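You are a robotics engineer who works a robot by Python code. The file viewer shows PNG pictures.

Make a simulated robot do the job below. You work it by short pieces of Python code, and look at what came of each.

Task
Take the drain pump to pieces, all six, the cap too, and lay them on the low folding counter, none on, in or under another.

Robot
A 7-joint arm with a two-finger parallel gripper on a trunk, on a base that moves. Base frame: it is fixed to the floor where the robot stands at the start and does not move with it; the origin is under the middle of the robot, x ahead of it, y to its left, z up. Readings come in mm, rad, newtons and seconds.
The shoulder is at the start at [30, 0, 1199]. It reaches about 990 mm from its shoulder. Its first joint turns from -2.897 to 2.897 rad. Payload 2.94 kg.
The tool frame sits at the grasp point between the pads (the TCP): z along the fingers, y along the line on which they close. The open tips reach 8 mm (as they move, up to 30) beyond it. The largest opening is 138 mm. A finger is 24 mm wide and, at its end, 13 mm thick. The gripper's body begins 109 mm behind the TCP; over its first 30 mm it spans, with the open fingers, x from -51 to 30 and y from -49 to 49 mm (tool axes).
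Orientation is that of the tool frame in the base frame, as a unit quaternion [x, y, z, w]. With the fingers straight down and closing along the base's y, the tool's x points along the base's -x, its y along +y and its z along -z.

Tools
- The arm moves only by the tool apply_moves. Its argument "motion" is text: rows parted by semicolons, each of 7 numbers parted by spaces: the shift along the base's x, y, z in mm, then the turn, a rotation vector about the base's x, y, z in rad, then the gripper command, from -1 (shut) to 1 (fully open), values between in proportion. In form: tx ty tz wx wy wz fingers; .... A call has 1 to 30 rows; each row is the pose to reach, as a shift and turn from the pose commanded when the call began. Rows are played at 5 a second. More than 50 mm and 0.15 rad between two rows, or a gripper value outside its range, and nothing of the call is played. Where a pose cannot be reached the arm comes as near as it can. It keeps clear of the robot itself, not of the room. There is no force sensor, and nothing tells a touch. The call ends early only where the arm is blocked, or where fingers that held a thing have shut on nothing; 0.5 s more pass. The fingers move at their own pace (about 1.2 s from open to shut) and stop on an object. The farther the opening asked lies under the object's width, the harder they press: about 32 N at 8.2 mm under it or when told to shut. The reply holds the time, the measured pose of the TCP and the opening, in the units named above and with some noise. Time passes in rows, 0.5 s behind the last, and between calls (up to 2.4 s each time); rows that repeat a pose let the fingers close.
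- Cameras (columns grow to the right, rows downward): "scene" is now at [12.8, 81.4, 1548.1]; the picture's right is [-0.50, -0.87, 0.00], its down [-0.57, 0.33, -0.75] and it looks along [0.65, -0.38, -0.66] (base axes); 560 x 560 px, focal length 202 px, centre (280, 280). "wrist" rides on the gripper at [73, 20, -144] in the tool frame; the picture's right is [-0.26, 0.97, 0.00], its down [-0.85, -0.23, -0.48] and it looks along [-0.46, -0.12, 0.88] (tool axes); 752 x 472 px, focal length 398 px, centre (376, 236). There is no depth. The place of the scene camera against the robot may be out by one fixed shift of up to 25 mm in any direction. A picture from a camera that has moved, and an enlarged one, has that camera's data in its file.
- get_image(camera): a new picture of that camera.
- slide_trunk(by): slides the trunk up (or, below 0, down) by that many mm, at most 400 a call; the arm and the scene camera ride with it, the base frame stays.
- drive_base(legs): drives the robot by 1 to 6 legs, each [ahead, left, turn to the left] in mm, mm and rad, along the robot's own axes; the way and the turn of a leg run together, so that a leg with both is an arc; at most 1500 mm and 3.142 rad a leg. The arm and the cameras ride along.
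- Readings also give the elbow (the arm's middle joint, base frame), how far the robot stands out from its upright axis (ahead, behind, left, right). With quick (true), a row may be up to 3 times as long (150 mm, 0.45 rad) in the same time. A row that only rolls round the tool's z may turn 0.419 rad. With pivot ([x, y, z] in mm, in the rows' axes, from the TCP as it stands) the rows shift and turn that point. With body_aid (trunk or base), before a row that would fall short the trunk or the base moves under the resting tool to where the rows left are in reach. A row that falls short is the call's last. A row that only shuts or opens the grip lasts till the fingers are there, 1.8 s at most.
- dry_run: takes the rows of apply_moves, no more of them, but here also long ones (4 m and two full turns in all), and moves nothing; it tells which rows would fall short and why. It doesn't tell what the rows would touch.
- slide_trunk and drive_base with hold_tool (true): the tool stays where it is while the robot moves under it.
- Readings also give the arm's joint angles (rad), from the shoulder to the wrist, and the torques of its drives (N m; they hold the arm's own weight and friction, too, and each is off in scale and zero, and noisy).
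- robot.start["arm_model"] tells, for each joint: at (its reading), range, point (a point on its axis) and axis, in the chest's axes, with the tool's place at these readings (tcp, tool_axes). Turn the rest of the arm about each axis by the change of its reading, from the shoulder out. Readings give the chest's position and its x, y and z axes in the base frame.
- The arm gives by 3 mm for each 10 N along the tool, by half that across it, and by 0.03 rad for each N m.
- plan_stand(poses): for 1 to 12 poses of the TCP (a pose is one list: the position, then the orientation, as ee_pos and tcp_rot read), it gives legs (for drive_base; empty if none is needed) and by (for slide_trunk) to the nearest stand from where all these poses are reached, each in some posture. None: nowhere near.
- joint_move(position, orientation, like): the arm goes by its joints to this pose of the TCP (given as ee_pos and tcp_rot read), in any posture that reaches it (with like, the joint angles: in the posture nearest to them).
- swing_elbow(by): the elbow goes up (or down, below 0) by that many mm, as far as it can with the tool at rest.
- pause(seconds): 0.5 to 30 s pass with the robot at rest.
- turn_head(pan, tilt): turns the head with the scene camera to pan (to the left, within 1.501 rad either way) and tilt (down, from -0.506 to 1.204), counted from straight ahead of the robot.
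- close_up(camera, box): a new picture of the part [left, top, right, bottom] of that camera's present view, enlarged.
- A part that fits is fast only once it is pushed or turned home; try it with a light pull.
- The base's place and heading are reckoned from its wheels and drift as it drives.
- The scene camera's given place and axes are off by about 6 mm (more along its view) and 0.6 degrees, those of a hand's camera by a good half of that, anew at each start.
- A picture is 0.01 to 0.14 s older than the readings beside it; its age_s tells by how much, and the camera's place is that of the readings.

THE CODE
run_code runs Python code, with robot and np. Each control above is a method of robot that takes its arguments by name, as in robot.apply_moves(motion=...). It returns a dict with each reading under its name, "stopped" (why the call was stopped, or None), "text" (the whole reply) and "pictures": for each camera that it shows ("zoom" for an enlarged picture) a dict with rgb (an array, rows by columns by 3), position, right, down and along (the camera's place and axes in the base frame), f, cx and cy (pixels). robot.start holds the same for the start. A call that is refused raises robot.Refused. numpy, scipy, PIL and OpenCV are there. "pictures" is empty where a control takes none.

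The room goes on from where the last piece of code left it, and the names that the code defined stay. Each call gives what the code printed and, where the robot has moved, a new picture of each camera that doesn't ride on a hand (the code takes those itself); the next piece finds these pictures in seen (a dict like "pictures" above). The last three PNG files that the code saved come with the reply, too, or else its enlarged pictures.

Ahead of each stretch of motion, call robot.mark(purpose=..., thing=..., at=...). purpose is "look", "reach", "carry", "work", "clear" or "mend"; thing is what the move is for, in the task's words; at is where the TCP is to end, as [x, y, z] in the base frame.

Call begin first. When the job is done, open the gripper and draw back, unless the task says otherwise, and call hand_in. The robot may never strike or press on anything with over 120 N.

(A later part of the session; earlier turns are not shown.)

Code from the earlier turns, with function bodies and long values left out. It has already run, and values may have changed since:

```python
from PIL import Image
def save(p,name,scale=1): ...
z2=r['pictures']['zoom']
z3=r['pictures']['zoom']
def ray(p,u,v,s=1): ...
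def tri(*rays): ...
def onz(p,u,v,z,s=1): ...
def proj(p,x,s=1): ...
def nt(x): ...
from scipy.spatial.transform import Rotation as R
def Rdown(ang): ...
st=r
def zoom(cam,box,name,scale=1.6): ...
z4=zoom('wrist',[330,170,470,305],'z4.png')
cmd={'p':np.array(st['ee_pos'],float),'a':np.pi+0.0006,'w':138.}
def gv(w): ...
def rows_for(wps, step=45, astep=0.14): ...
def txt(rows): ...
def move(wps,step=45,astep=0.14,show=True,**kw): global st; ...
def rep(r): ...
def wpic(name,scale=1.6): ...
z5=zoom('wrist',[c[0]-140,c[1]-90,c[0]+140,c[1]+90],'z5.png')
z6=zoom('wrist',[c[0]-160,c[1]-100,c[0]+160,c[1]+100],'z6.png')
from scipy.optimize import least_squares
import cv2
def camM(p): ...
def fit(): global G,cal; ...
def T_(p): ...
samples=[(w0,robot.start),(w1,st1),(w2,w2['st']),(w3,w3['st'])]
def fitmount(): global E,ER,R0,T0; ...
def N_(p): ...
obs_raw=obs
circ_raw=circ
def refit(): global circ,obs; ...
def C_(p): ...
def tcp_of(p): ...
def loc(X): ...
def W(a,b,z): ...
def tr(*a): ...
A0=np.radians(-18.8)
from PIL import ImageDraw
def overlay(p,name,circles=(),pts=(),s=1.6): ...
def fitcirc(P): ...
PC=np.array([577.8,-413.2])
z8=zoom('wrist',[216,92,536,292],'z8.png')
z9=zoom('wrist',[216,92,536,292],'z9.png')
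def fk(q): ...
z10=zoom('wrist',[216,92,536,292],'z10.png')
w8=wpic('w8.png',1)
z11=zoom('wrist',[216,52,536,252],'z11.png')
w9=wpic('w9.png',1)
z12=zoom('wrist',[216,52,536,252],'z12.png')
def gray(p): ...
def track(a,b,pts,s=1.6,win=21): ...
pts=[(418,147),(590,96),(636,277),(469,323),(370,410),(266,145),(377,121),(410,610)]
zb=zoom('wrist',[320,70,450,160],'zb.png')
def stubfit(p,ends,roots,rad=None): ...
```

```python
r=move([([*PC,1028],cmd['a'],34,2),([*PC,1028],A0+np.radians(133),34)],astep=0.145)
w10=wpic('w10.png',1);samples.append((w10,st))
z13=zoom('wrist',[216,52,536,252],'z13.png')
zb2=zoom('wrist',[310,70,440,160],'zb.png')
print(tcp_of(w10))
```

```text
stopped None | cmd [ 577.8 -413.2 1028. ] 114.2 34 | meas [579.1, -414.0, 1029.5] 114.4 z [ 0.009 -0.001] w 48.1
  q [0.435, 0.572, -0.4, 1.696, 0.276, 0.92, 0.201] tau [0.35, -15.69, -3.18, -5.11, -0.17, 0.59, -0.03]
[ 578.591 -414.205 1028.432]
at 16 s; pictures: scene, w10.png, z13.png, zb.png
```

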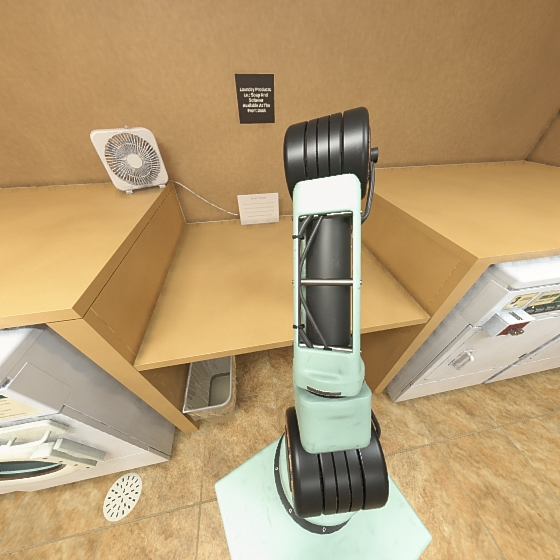

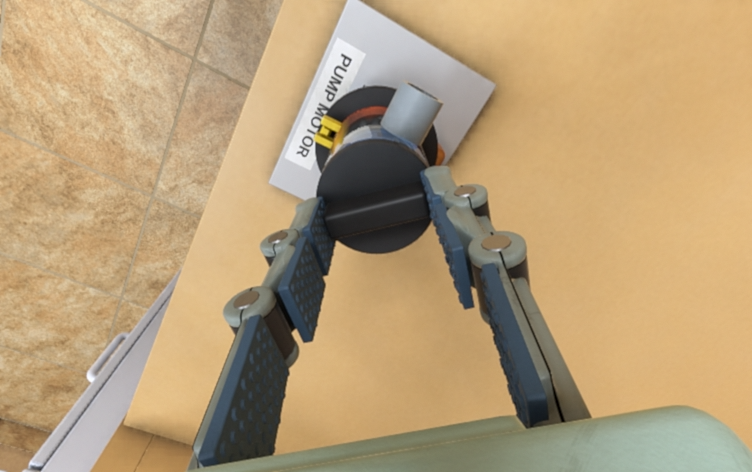

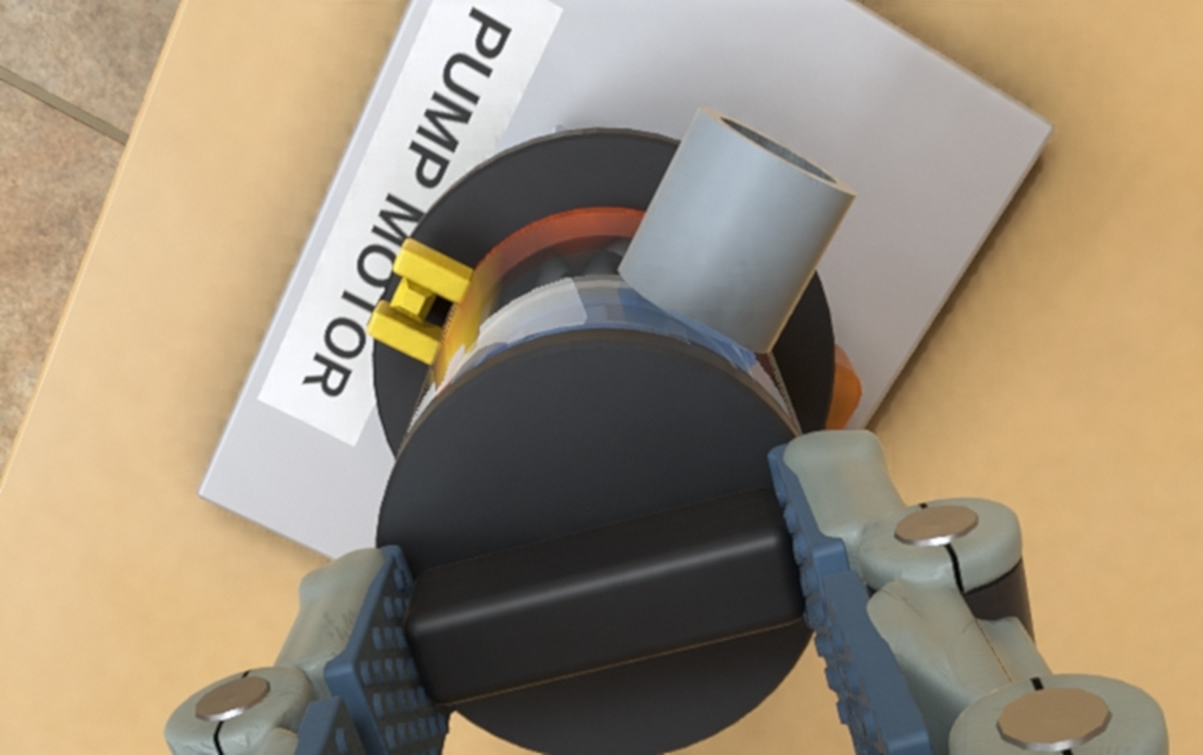

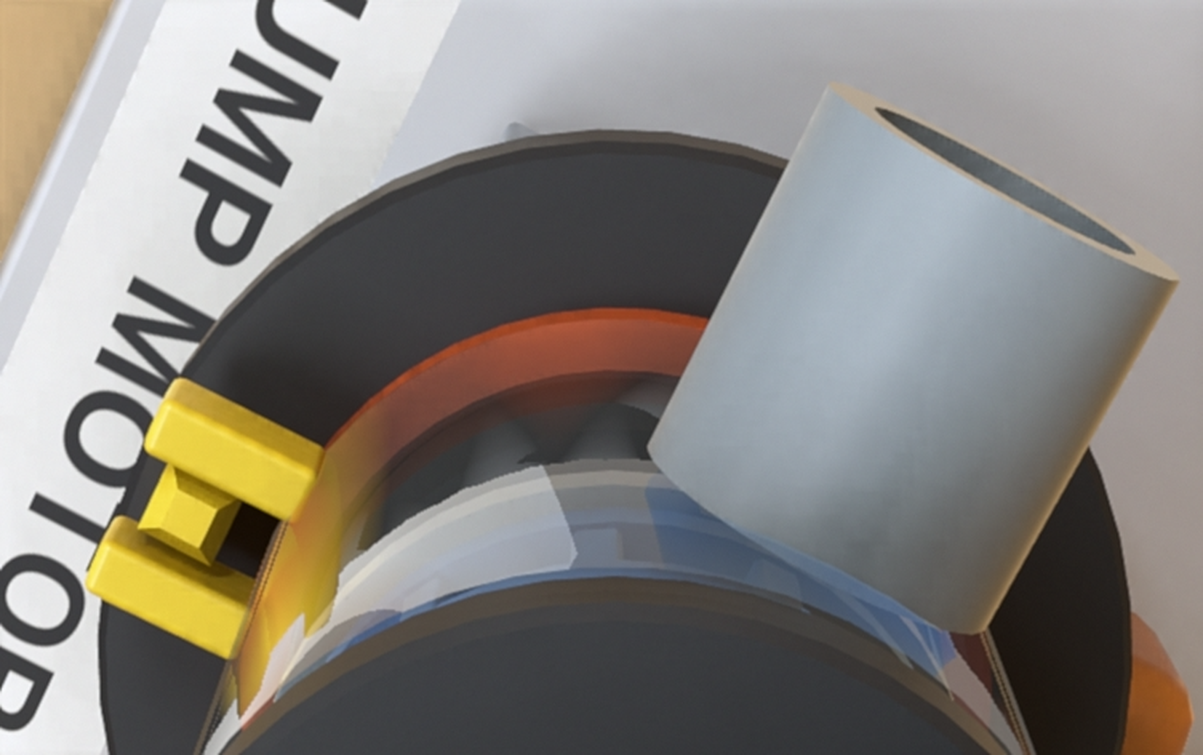

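```python
PC=np.array([578.4,-413.5])
r=move([([*PC,1034],A0+np.radians(200),34)],astep=0.147)
w11=wpic('w11.png',1);samples.append((w11,st))
z14=zoom('wrist',[216,52,536,252],'z14.png')
zb3=zoom('wrist',[310,70,440,160],'zb.png')
print(tcp_of(w11))
```

```text
stopped None | cmd [ 578.4 -413.5 1034. ] 181.2 34 | meas [581.2, -413.9, 1033.6] -178.7 z [-0.002 -0.   ] w 48.1
  q [0.627, 0.545, -0.136, 1.681, 0.087, 0.923, -0.819] tau [0.44, -18.49, -2.32, -7.7, -0.18, -0.07, -0.04]
[ 578.897 -412.347 1033.325]
at 18 s; pictures: scene, w11.png, z14.png, zb.png
```

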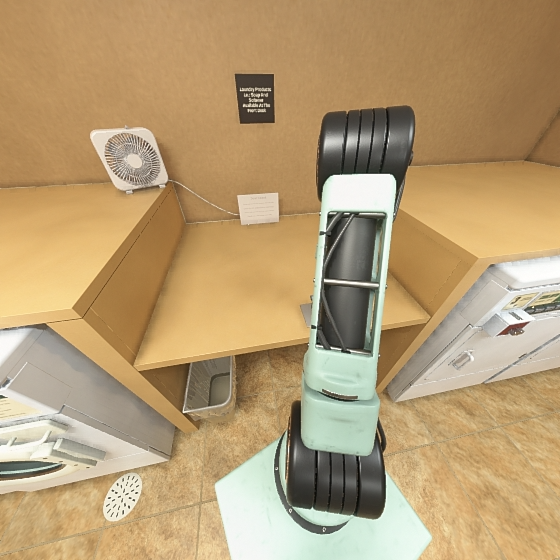

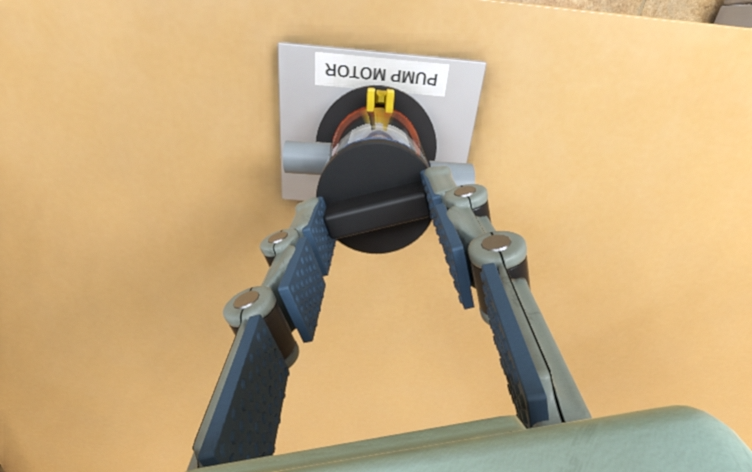

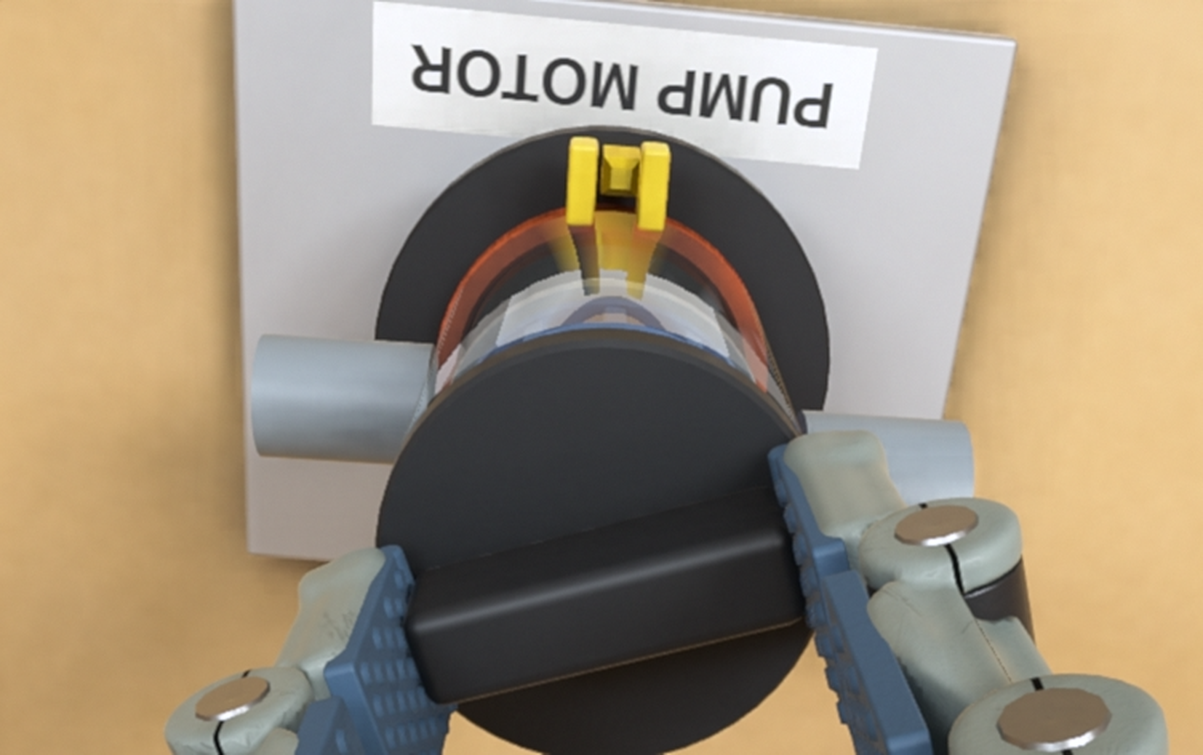

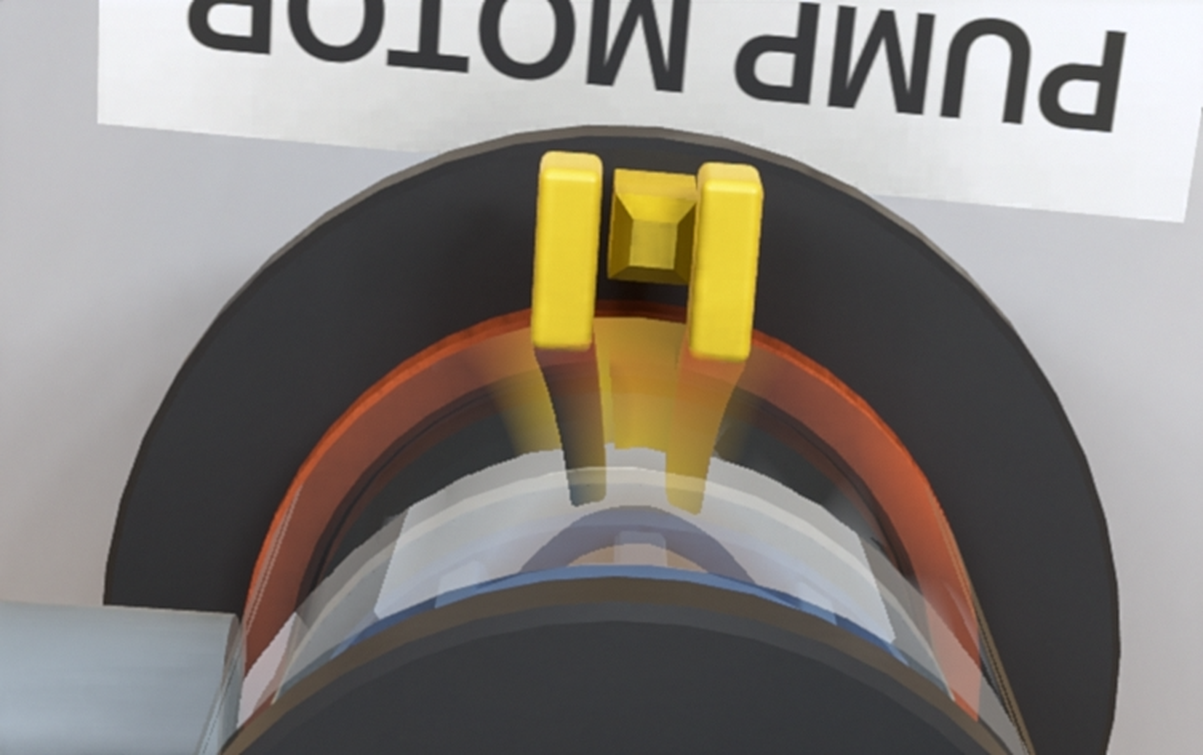

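```python
print(st['text'].split('\n')[7])
r=move([([*PC,1036],A0+np.radians(300),34)],astep=0.147)
w12=wpic('w12.png',1);samples.append((w12,st))
z15=zoom('wrist',[216,52,536,252],'z15.png')
zb4=zoom('wrist',[310,70,440,160],'zb.png')
print(tcp_of(w12));print(st['text'].split('\n')[7])
```

```text
joints allow a turn about the tool's z of: [4.538, -2.967]
stopped None | cmd [ 578.4 -413.5 1036. ] 281.2 34 | meas [579.8, -414.7, 1034.8] -78.8 z [-0.     0.003] w 48.1
  q [0.923, 0.553, 0.258, 1.677, -0.164, 0.937, -2.37] tau [-0.37, -18.18, -0.74, -7.36, -0.21, -0.11, -0.01]
[ 578.139 -416.153 1034.475]
joints allow a turn about the tool's z of: [6.283, -1.222]
at 20 s; pictures: scene, w12.png, z15.png, zb.png
```

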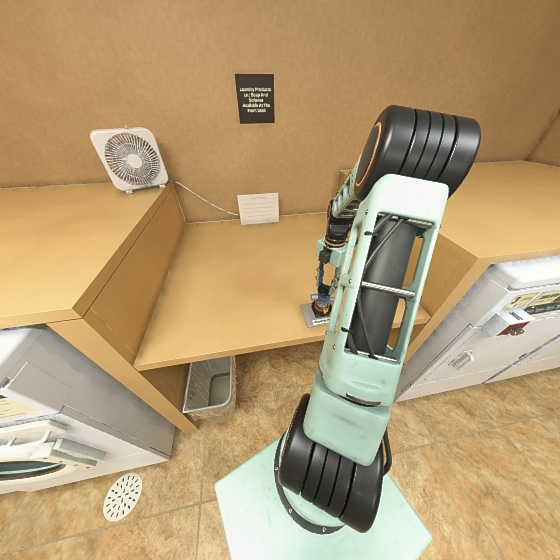

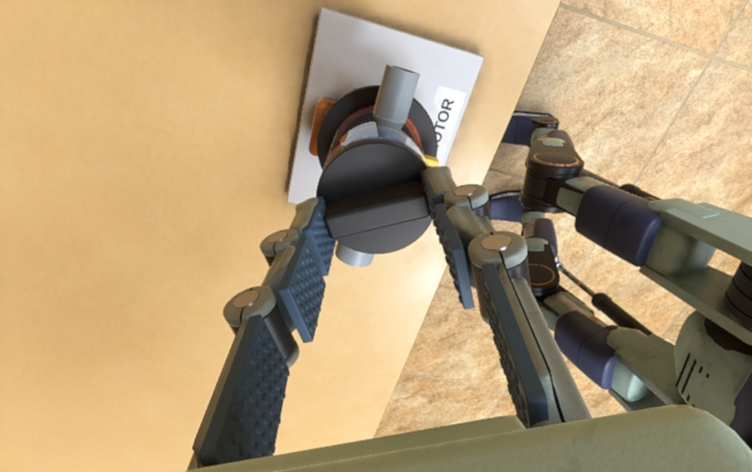

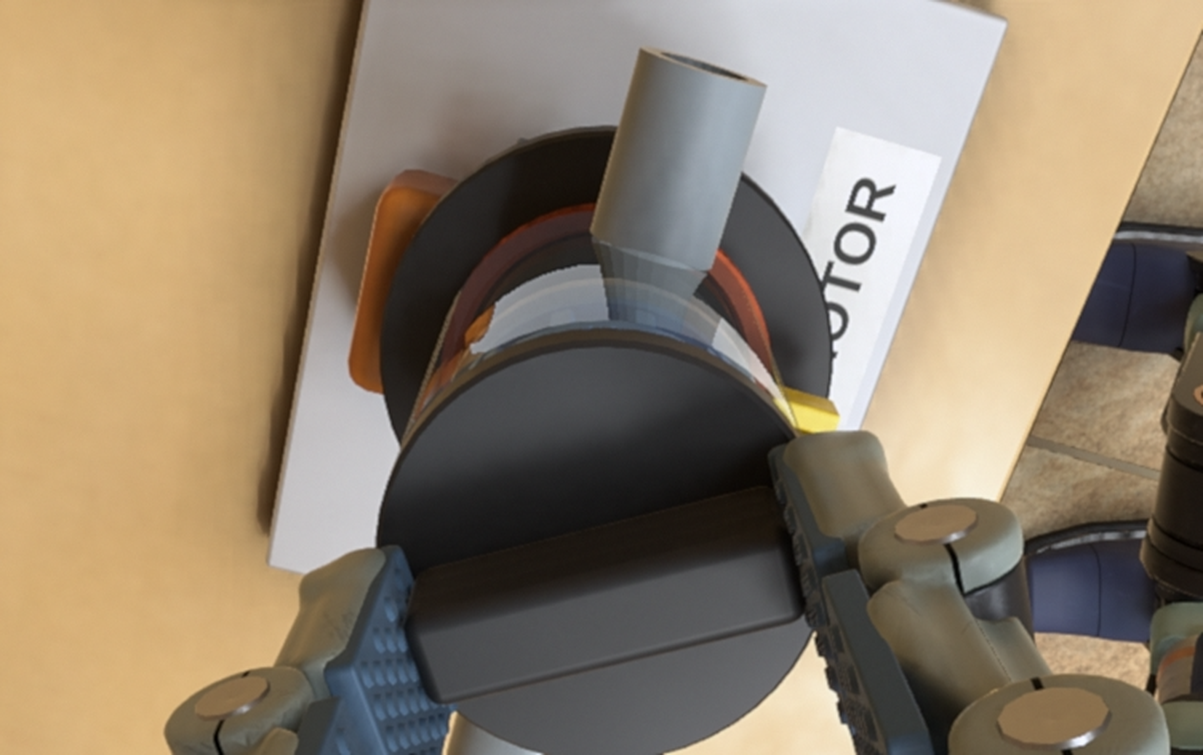

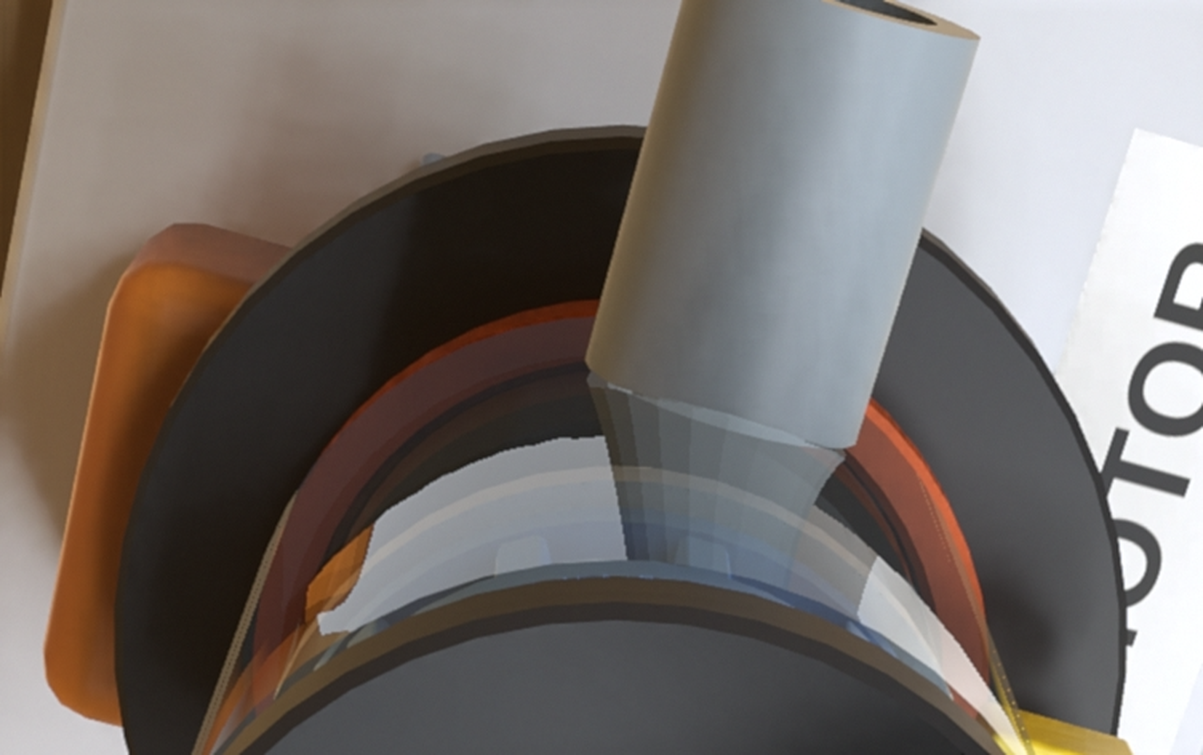

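```python
s1=zoom('scene',[298,282,342,326],'s1.png')
```

```text
at 20 s; pictures: s1.png
```

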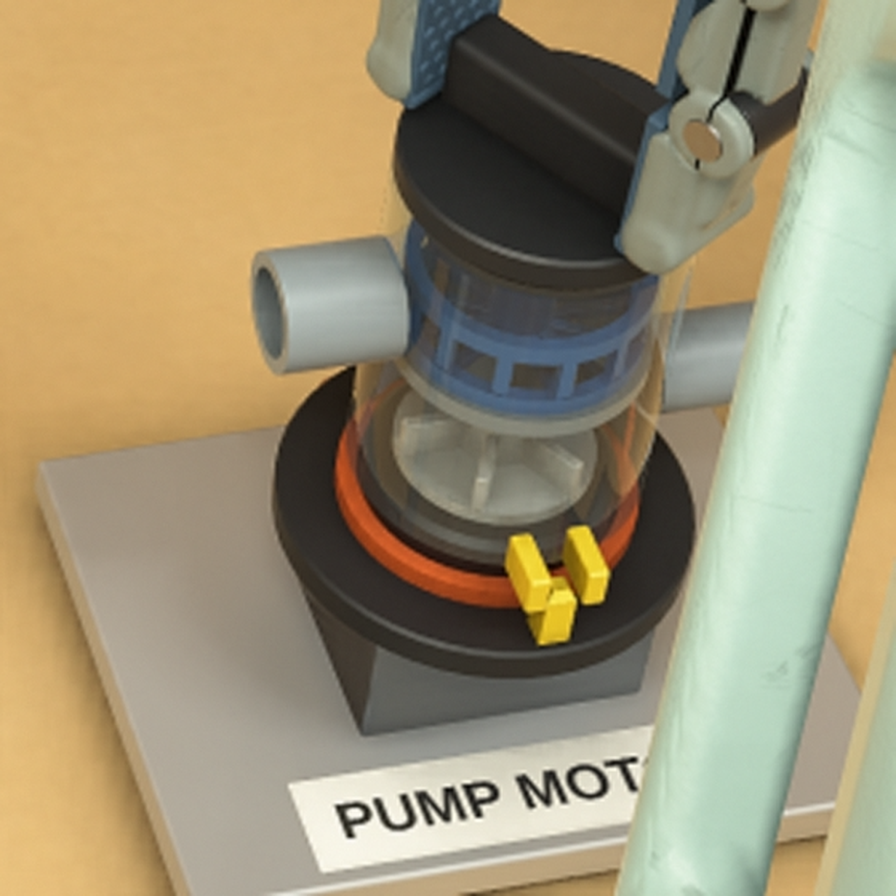

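```python
def crop(p,box,out=(1100,275)):
    # box in full wrist pixels
    k=p['f']/397.5
    b=[(box[0]-376)*k+p['cx'],(box[1]-236)*k+p['cy'],(box[2]-376)*k+p['cx'],(box[3]-236)*k+p['cy']]
    return Image.fromarray(np.asarray(p['rgb']).astype(np.uint8)).transform(out,Image.EXTENT,b,Image.BICUBIC)
L=[('0',z8),('24',z9),('52',z10),('92',z11),('92 up',zb),('133',zb2),('200',zb3),('300',zb4)]
im=Image.new('RGB',(1600,1000))
for i,(nm,p) in enumerate(L):
    c=crop(p,[360,100,400,150],(400,500));c=c.point(lambda v:255*(v/255)**0.7);ImageDraw.Draw(c).text((5,5),nm,fill=(255,255,255));im.paste(c,((i%4)*400,(i//4)*500))
im.save('cmp.png')
def zavg(cam,box,name,k=6,scale=1.6,gamma=1):
    ps=[robot.close_up(camera=cam,box=[int(round(b)) for b in box])['pictures']['zoom'] for i in range(k)]
    p=dict(ps[0]);p['rgb']=255*(np.mean([np.asarray(q['rgb'],float) for q in ps],0)/255)**gamma;save(p,name,scale);return p
s2=zavg('scene',[310,284,336,310],'s2.png',gamma=0.65)
p=dict(z2);p['rgb']=255*(np.asarray(z2['rgb'],float)[50:380,120:450]/255)**0.65;save(p,'z2g.png',2.8)
```

```text
at 20 s; pictures: cmp.png, s2.png, z2g.png
```

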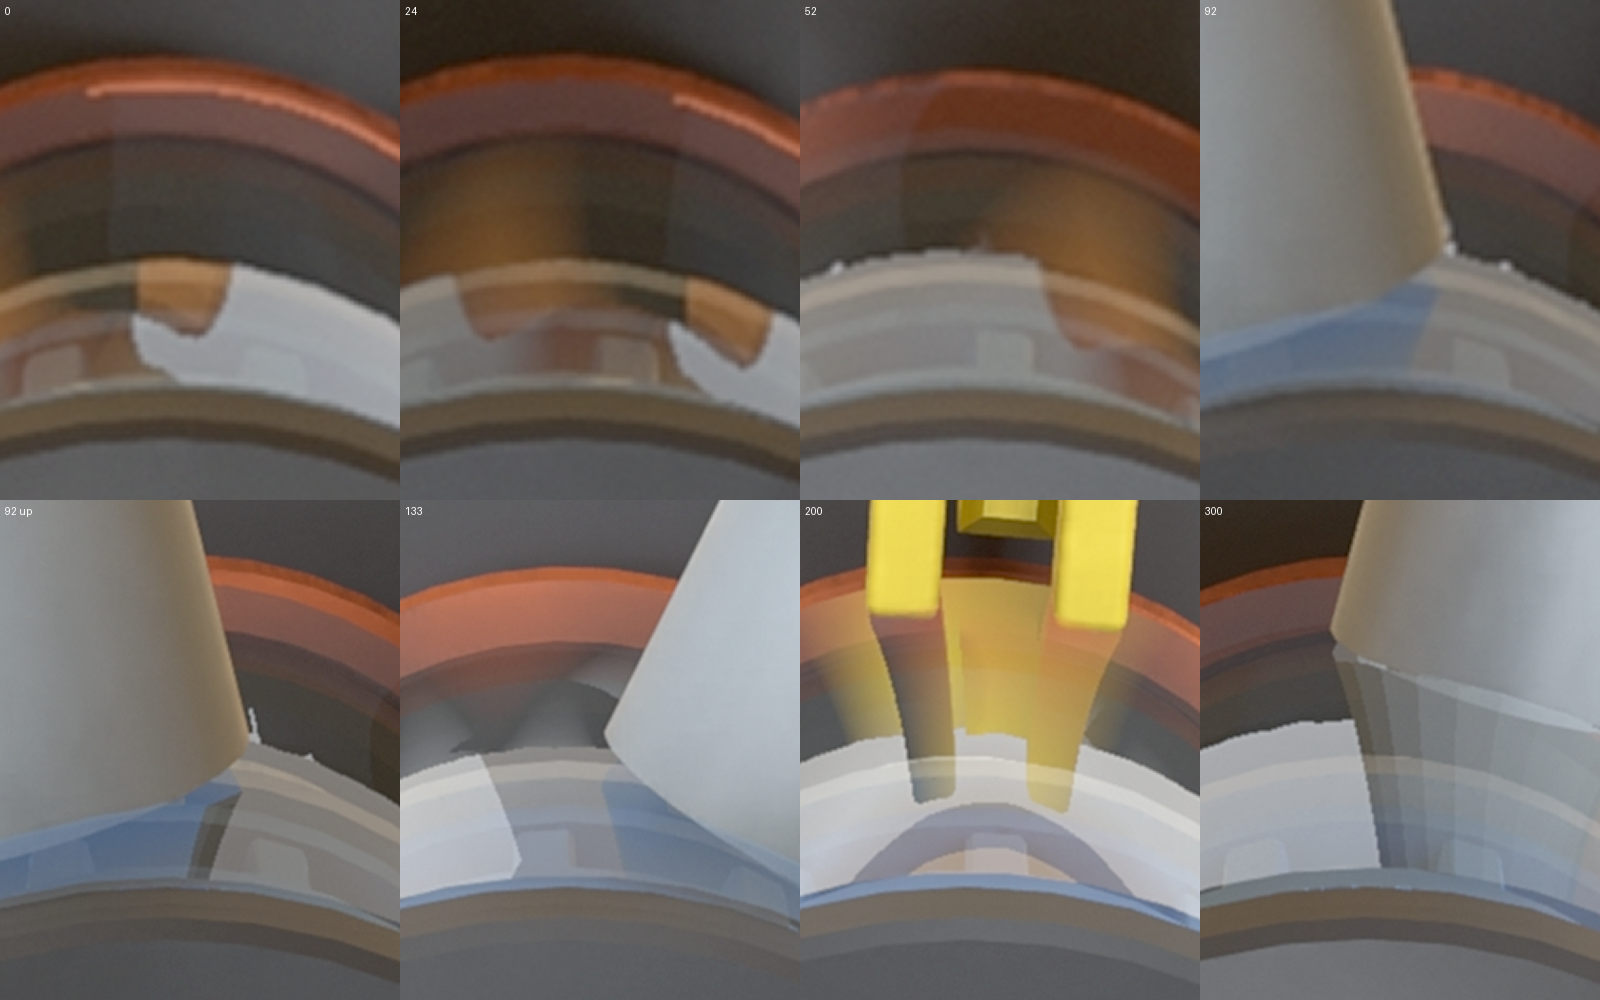

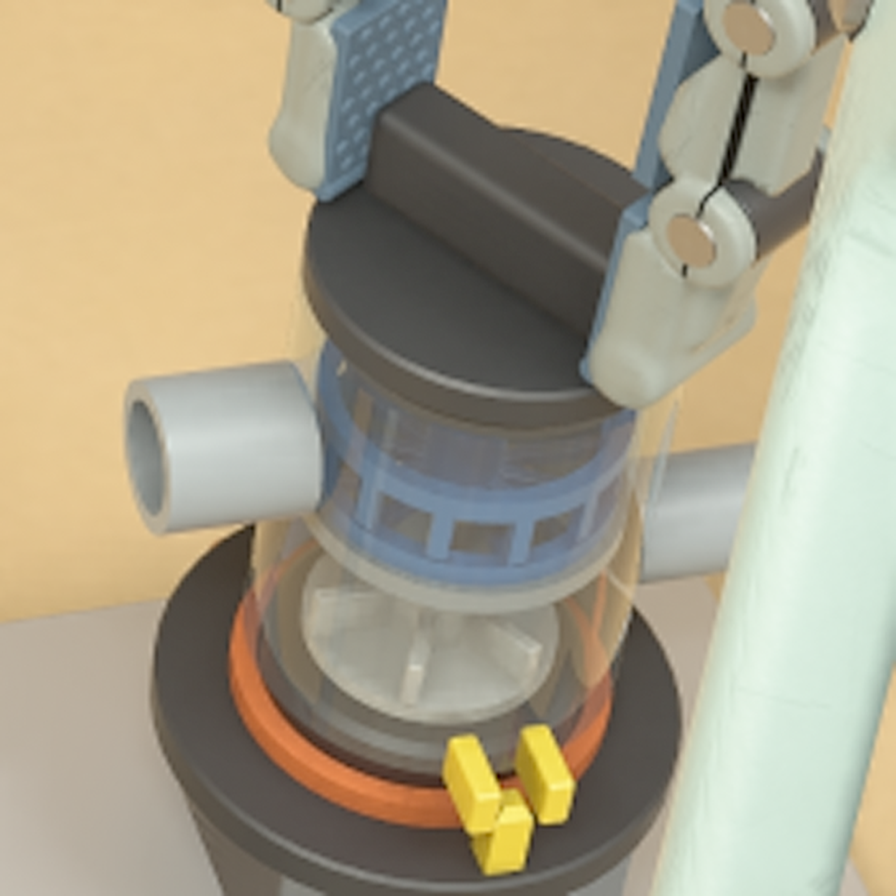

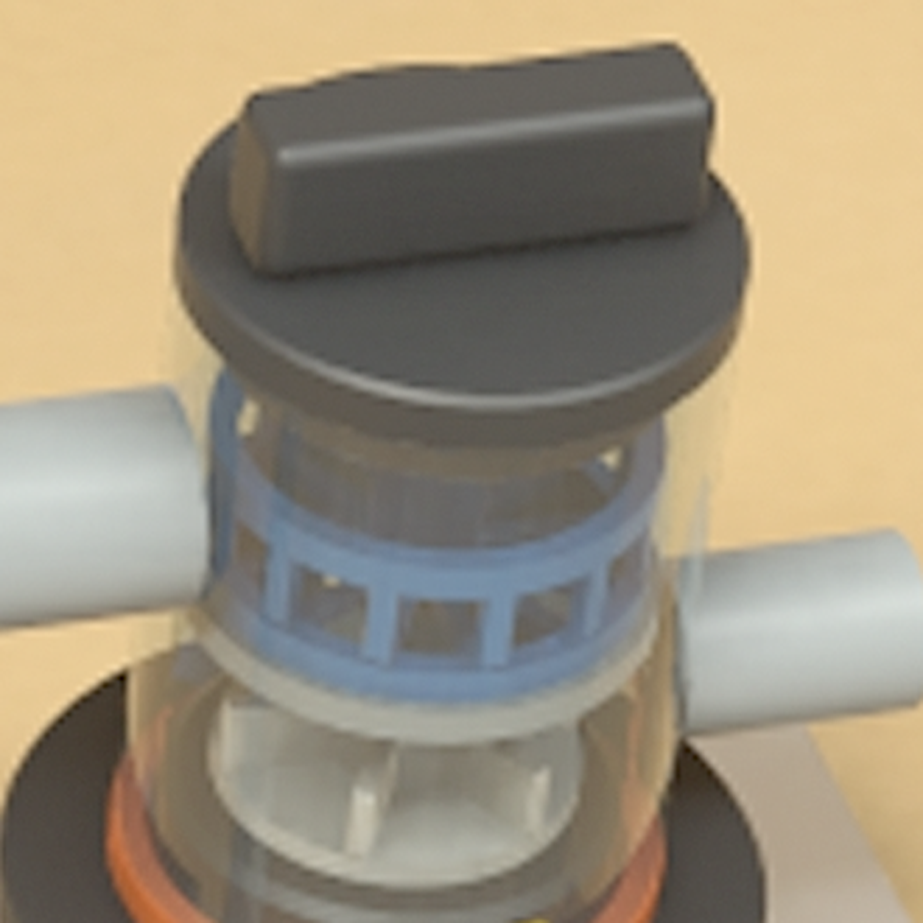

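```python
z16=zoom('wrist',[206,58,546,272],'z16.png')
z17=zoom('wrist',[315,225,395,275],'z17.png')
q=T_(z9)
zc=32.5
print('cap',fitcirc([onz(q,u,v,zc,1.6) for u,v in [(605,610),(377,390),(605,196),(800,505),(480,572)]]))
print('fla',fitcirc([onz(q,u,v,zc+85.8,1.6) for u,v in [(370,205),(834,215),(500,1),(705,1)]]))
q=T_(z8)
print('fla z8',fitcirc([onz(q,u,v,zc+85.8,1.6) for u,v in [(370,205),(825,142),(495,1),(700,1),(388,300)]]))
```

```text
cap (array([ 0.6 , -0.01]), np.float64(28.73), np.float64(0.4))
fla (array([1.41, 0.05]), np.float64(41.38), np.float64(0.02))
fla z8 (array([ 1.33, -0.12]), np.float64(41.49), np.float64(0.28))
at 20 s; pictures: z16.png, z17.png
```

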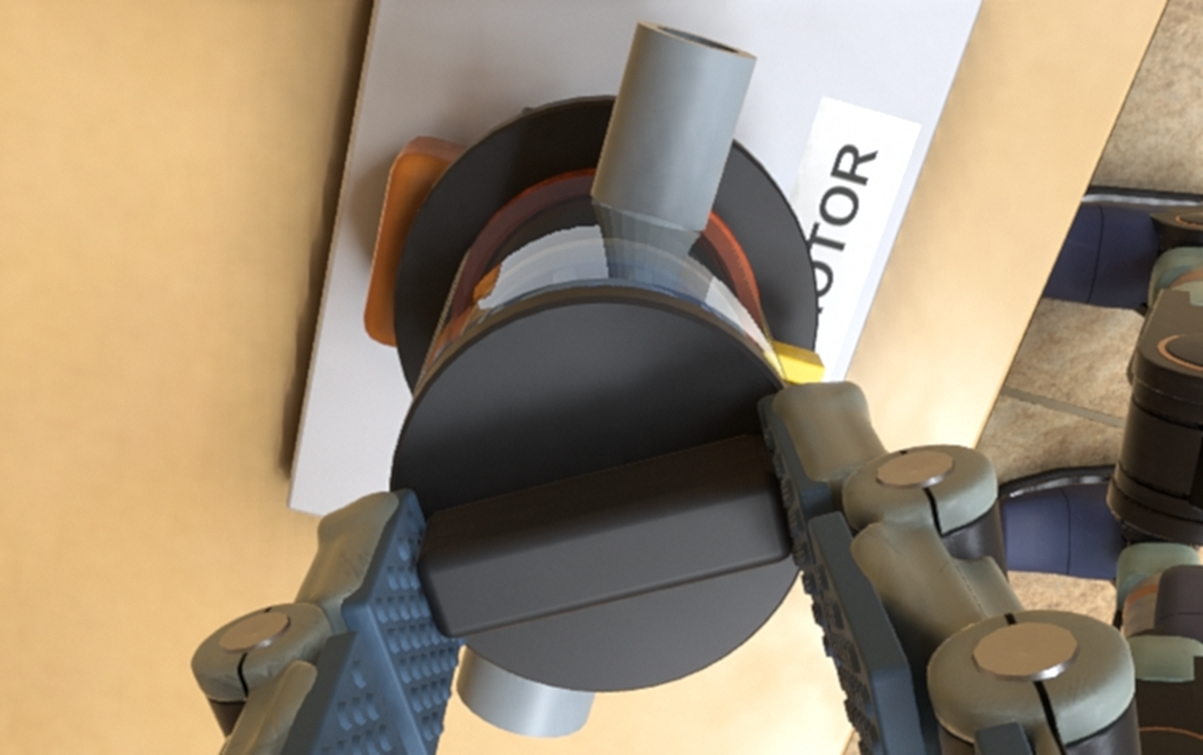

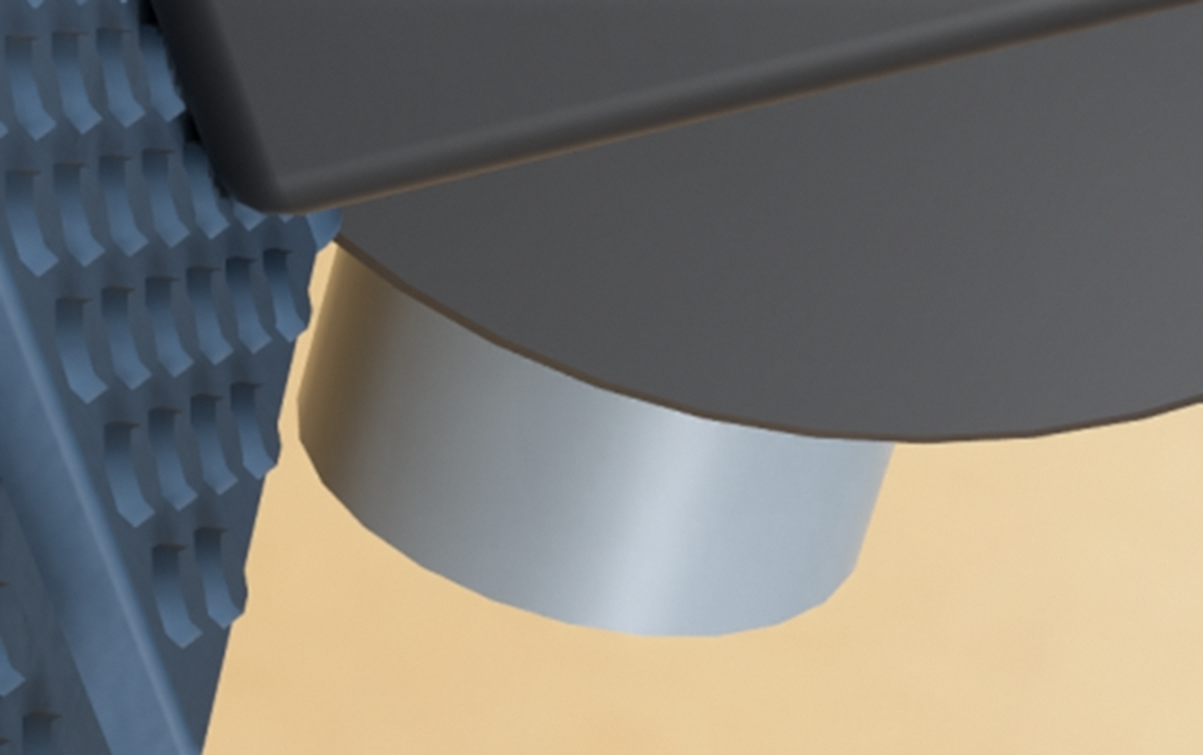

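```python
cappts=[(605,610),(377,390),(605,196),(800,505),(480,572)]
# per view: picture, points on end circle / silhouette of big (B) and small (S) stub, fixed features
V0=[dict(p=z3,Be=[(816,476),(816,583),(823,530)],Bs=[(720,472),(725,579),(816,476),(816,583)],Se=[(367,370),(364,453),(360,412)],Ss=[(367,370),(364,453),(478,373),(472,457)],pts=obs_raw[0][3],cap=circ_raw[1][4],fla=circ_raw[5][4]),
dict(p=z4,Be=[(876,471),(868,590),(885,530)],Bs=[(876,471),(868,590),(760,465),(778,586)],Se=[(333,380),(329,470)],Ss=[(333,380),(329,470),(465,383),(456,476)],pts=obs_raw[1][3],cap=circ_raw[0][4],fla=circ_raw[4][4]),
dict(p=z5,Be=[(555,109),(697,106)],Bs=[(555,109),(697,106),(548,260),(686,256)],Se=[(568,674),(523,660),(613,659)],Ss=[(523,600),(523,655),(614,630)],pts=obs_raw[2][3],cap=circ_raw[2][4],fla=circ_raw[6][4]),
dict(p=z6,Be=[(322,424),(358,547)],Bs=[(322,424),(358,547),(441,390),(444,526)],Se=[(875,240),(898,340)],Ss=[(875,240),(898,340),(737,277),(775,374)],pts=obs_raw[4][3],cap=circ_raw[3][4],fla=circ_raw[7][4]),
dict(p=z9,Be=[(252,201),(236,364),(230,310)],Bs=[(252,201),(236,364),(418,222),(375,381)],Se=[(948,257),(952,290)],Ss=[(948,257),(786,232)],pts=dict(pfl=(226,388)),cap=cappts,fla=[(370,205),(834,215),(500,1),(705,1)])]
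def tang(O,D,z,rr):
    d=np.array([0,1.,0]);nr=np.cross(d,D);nr/=np.linalg.norm(nr);return abs((O-[0,0,z])@nr)-rr
ths=np.linspace(0,2*np.pi,1441)
def endd(O,D,z,rr,L):
    P=np.c_[rr*np.cos(ths),np.full_like(ths,L),z+rr*np.sin(ths)];dd=np.linalg.norm(np.cross(P-O,D),axis=1).min()
    X=O+D*(L-O[1])/D[1];return dd*np.sign(np.hypot(X[0],X[2]-z)-rr)
def pumpcam(p,d):
    q=C_(p);Rz=R.from_rotvec([0,0,-G['yaw']]).as_matrix();M=Rz@camM(q);o=Rz@(q['position']-[G['cx'],G['cy'],0])
    Rd=R.from_rotvec(d[3:]).as_matrix();c=np.array([0,0,994.]);M=Rd@M;o=Rd@(o-c)+c+d[:3]
    return dict(p,position=o,right=M[:,0],down=M[:,1],along=M[:,2])
def stubres(q,v,s,drop=0):
    o=[]
    for k,(z,rr,L) in (('B',s[:3]),('S',s[3:6])):
        for uv in v.get(k+'e',[]): o.append(endd(*ray(q,*uv,1.6),z-drop,rr,L))
        for uv in v.get(k+'s',[]): o.append(tang(*ray(q,*uv,1.6),z-drop,rr))
    return o
def res(x):
    s=x[:6];o=[]
    for v,d in zip(V0,x[6:].reshape(-1,6)):
        q=pumpcam(v['p'],d);o+=stubres(q,v,s)
        for k,uv in v['pts'].items(): o+=list((onz(q,*uv,G['pz'],1.6)[:2]-[G[k[:2]],G[k[0]+'w']*(1 if k[2]=='l' else -1)])/2)
        for k in('cap','fla'):
            for uv in v[k]: o.append(np.linalg.norm(onz(q,*uv,G[k+'z'],1.6)[:2])-G[k+'r'])
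        o+=list(d[:3]/6)+list(d[3:]/0.02)
    return np.array(o)
so=least_squares(res,np.r_[963,11.8,53.5,933,9,-55,np.zeros(6*len(V0))],x_scale='jac',diff_step=None);S=so.x[:6];print(S,np.sqrt(np.mean(so.fun**2)));print(so.x[6:].reshape(-1,6))
def res2(x):
    d=x[1:];o=stubres(pumpcam(z17,d),dict(Be=[(298,420),(365,527),(490,600),(680,636),(825,602)],Bs=[(336,243),(892,443),(855,565),(300,395)]),S,x[0])
    o+=stubres(pumpcam(z15,d),dict(Se=[(640,48),(767,86)],Ss=[(640,48),(767,86),(591,231),(711,269)]),S,x[0])
    q=pumpcam(dict(z15,cx=z9['cx'],cy=z9['cy']),d)
    for uv in cappts: o.append(np.linalg.norm(onz(q,*uv,G['capz'],1.6)[:2])-G['capr'])
    return np.r_[o,(d[:3]-[0,0,-8])/6,d[3:5]/0.05,d[5]]
so=least_squares(res2,np.r_[0,0,0,-8,0,0,0],x_scale='jac');print(so.x,so.fun.round(2))
```

```text
[963.805  11.783  51.924 933.572   9.715 -55.865] 0.17869459885313557
[[ 0.49  -1.887 -0.473 -0.    -0.    -0.001]
 [-0.09   0.693  0.149  0.001  0.002 -0.001]
 [-1.94  -0.868  0.162 -0.     0.     0.   ]
 [-0.188 -0.099  0.193  0.     0.002  0.002]
 [-0.258  1.012  0.943 -0.     0.004 -0.003]]
[ 1.189 -1.227  2.076 -6.033  0.005  0.004  0.012] [ 0.06 -0.05 -0.05 -0.11  0.12  0.27  0.04  0.14  0.08  0.24  0.09  0.15  0.09  0.09  0.23  0.11  0.24 -0.18  0.11 -0.45 -0.2   0.35  0.33  0.11
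  0.07  0.01]
at 20 s; pictures: none, as the robot has not moved
```

```python
robot.mark(purpose='work',thing='drain pump cap',at=[*PC,1024])
PC=np.array([578.0,-413.2])
r=move([([*PC,1023],A0+np.radians(298),34,4)])
s3=zavg('scene',[303,284,337,318],'s3.png',k=3,gamma=0.75)
w13=wpic('w13.png',1);samples.append((w13,st))
zb5=zoom('wrist',[310,70,440,160],'zb.png')
print(tcp_of(w13))
```

```text
stopped None | cmd [ 578.  -413.2 1023. ] 279.2 34 | meas [578.6, -413.8, 1029.2] -80.6 z [0.003 0.   ] w 48.1
  q [0.916, 0.562, 0.25, 1.684, -0.164, 0.916, -2.339] tau [0.2, -11.36, -1.75, -2.76, -0.34, -0.52, 0.05]
[ 577.208 -414.04  1028.335]
at 22 s; pictures: scene, s3.png, w13.png, zb.png
```

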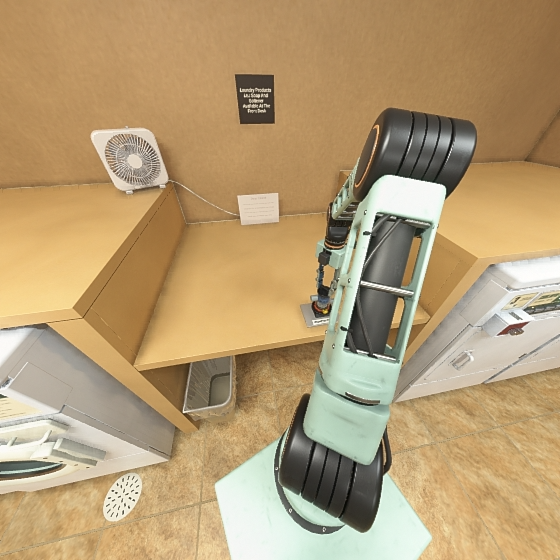

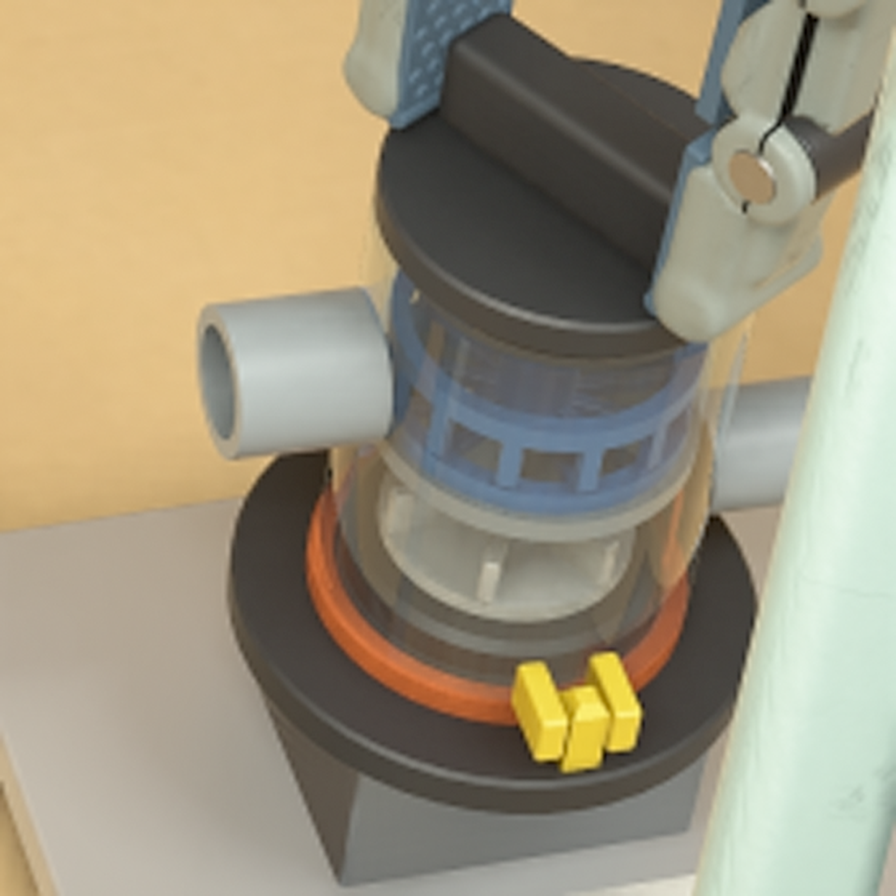

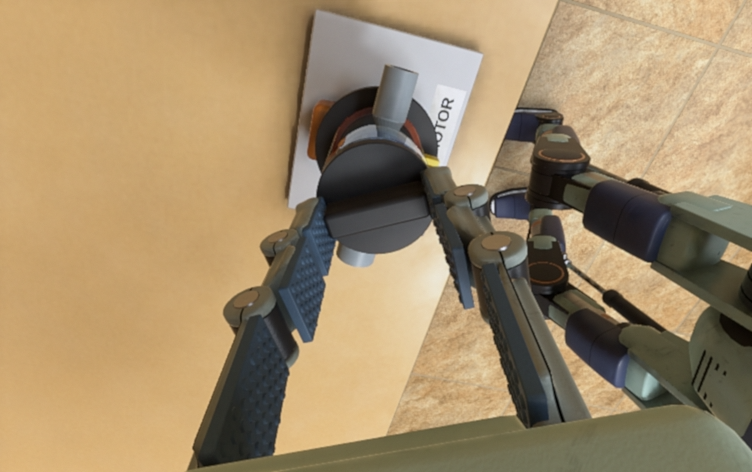

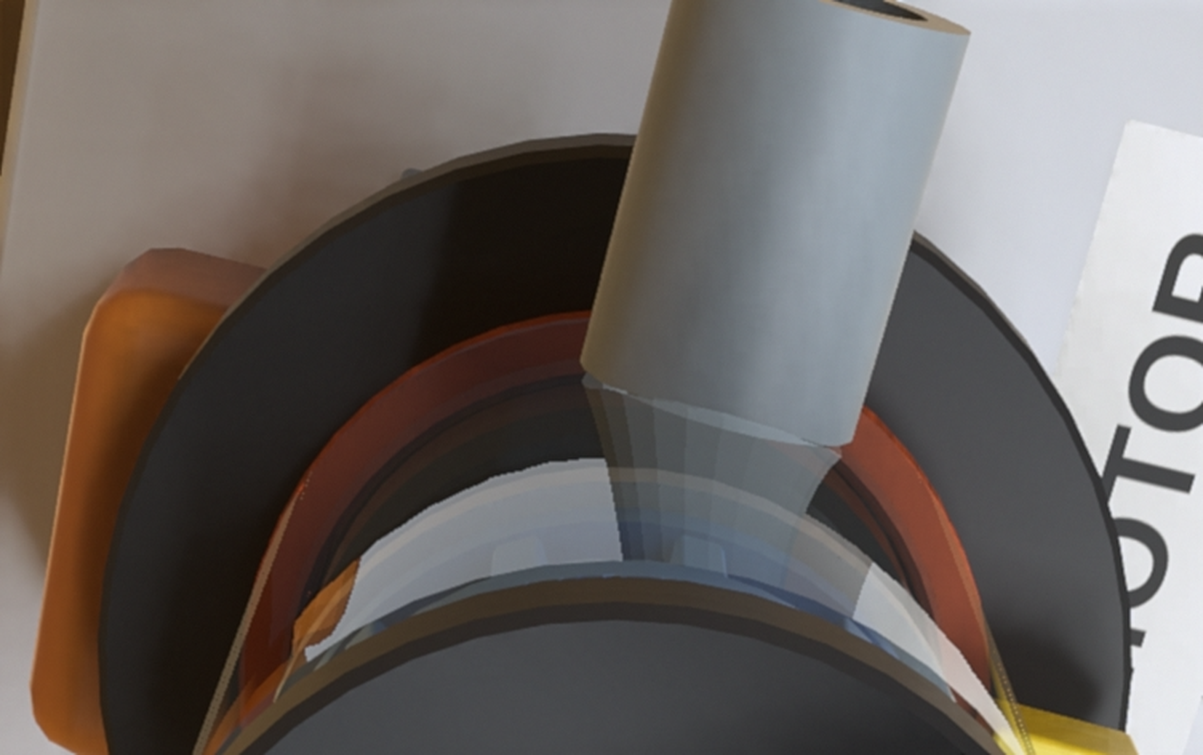

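```python
wps=[([*PC,1029],A0+np.radians(306),34),([*PC,1029.5],A0+np.radians(366),34),([*PC,1034.5],A0+np.radians(366),34,2)]
rows,_=rows_for(wps,astep=0.147);d=robot.dry_run(motion=txt(rows));print(d['text'])
if 'every row' in d['text']:
    r=move(wps,astep=0.147)
    s4=zavg('scene',[303,284,337,318],'s4.png',k=3,gamma=0.75)
    w14=wpic('w14.png',1);samples.append((w14,st))
    zb6=zoom('wrist',[310,70,440,160],'zb.png')
    print(tcp_of(w14));print(st['text'].split('\n')[7])
```

```text
every row is in reach
stopped None | cmd [ 578.  -413.2 1034.5] 347.2 34 | meas [577.4, -412.9, 1033.2] -12.7 z [-0.002  0.002] w 48.1
  q [1.491, 0.885, 1.162, 1.682, -0.871, 1.187, -3.018] tau [-0.57, -17.36, 5.91, -5.64, 0.15, -0.15, -0.04]
[ 577.359 -412.947 1032.861]
joints allow a turn about the tool's z of: [6.283, -0.175]
at 24 s; pictures: scene, s4.png, w14.png, zb.png
```

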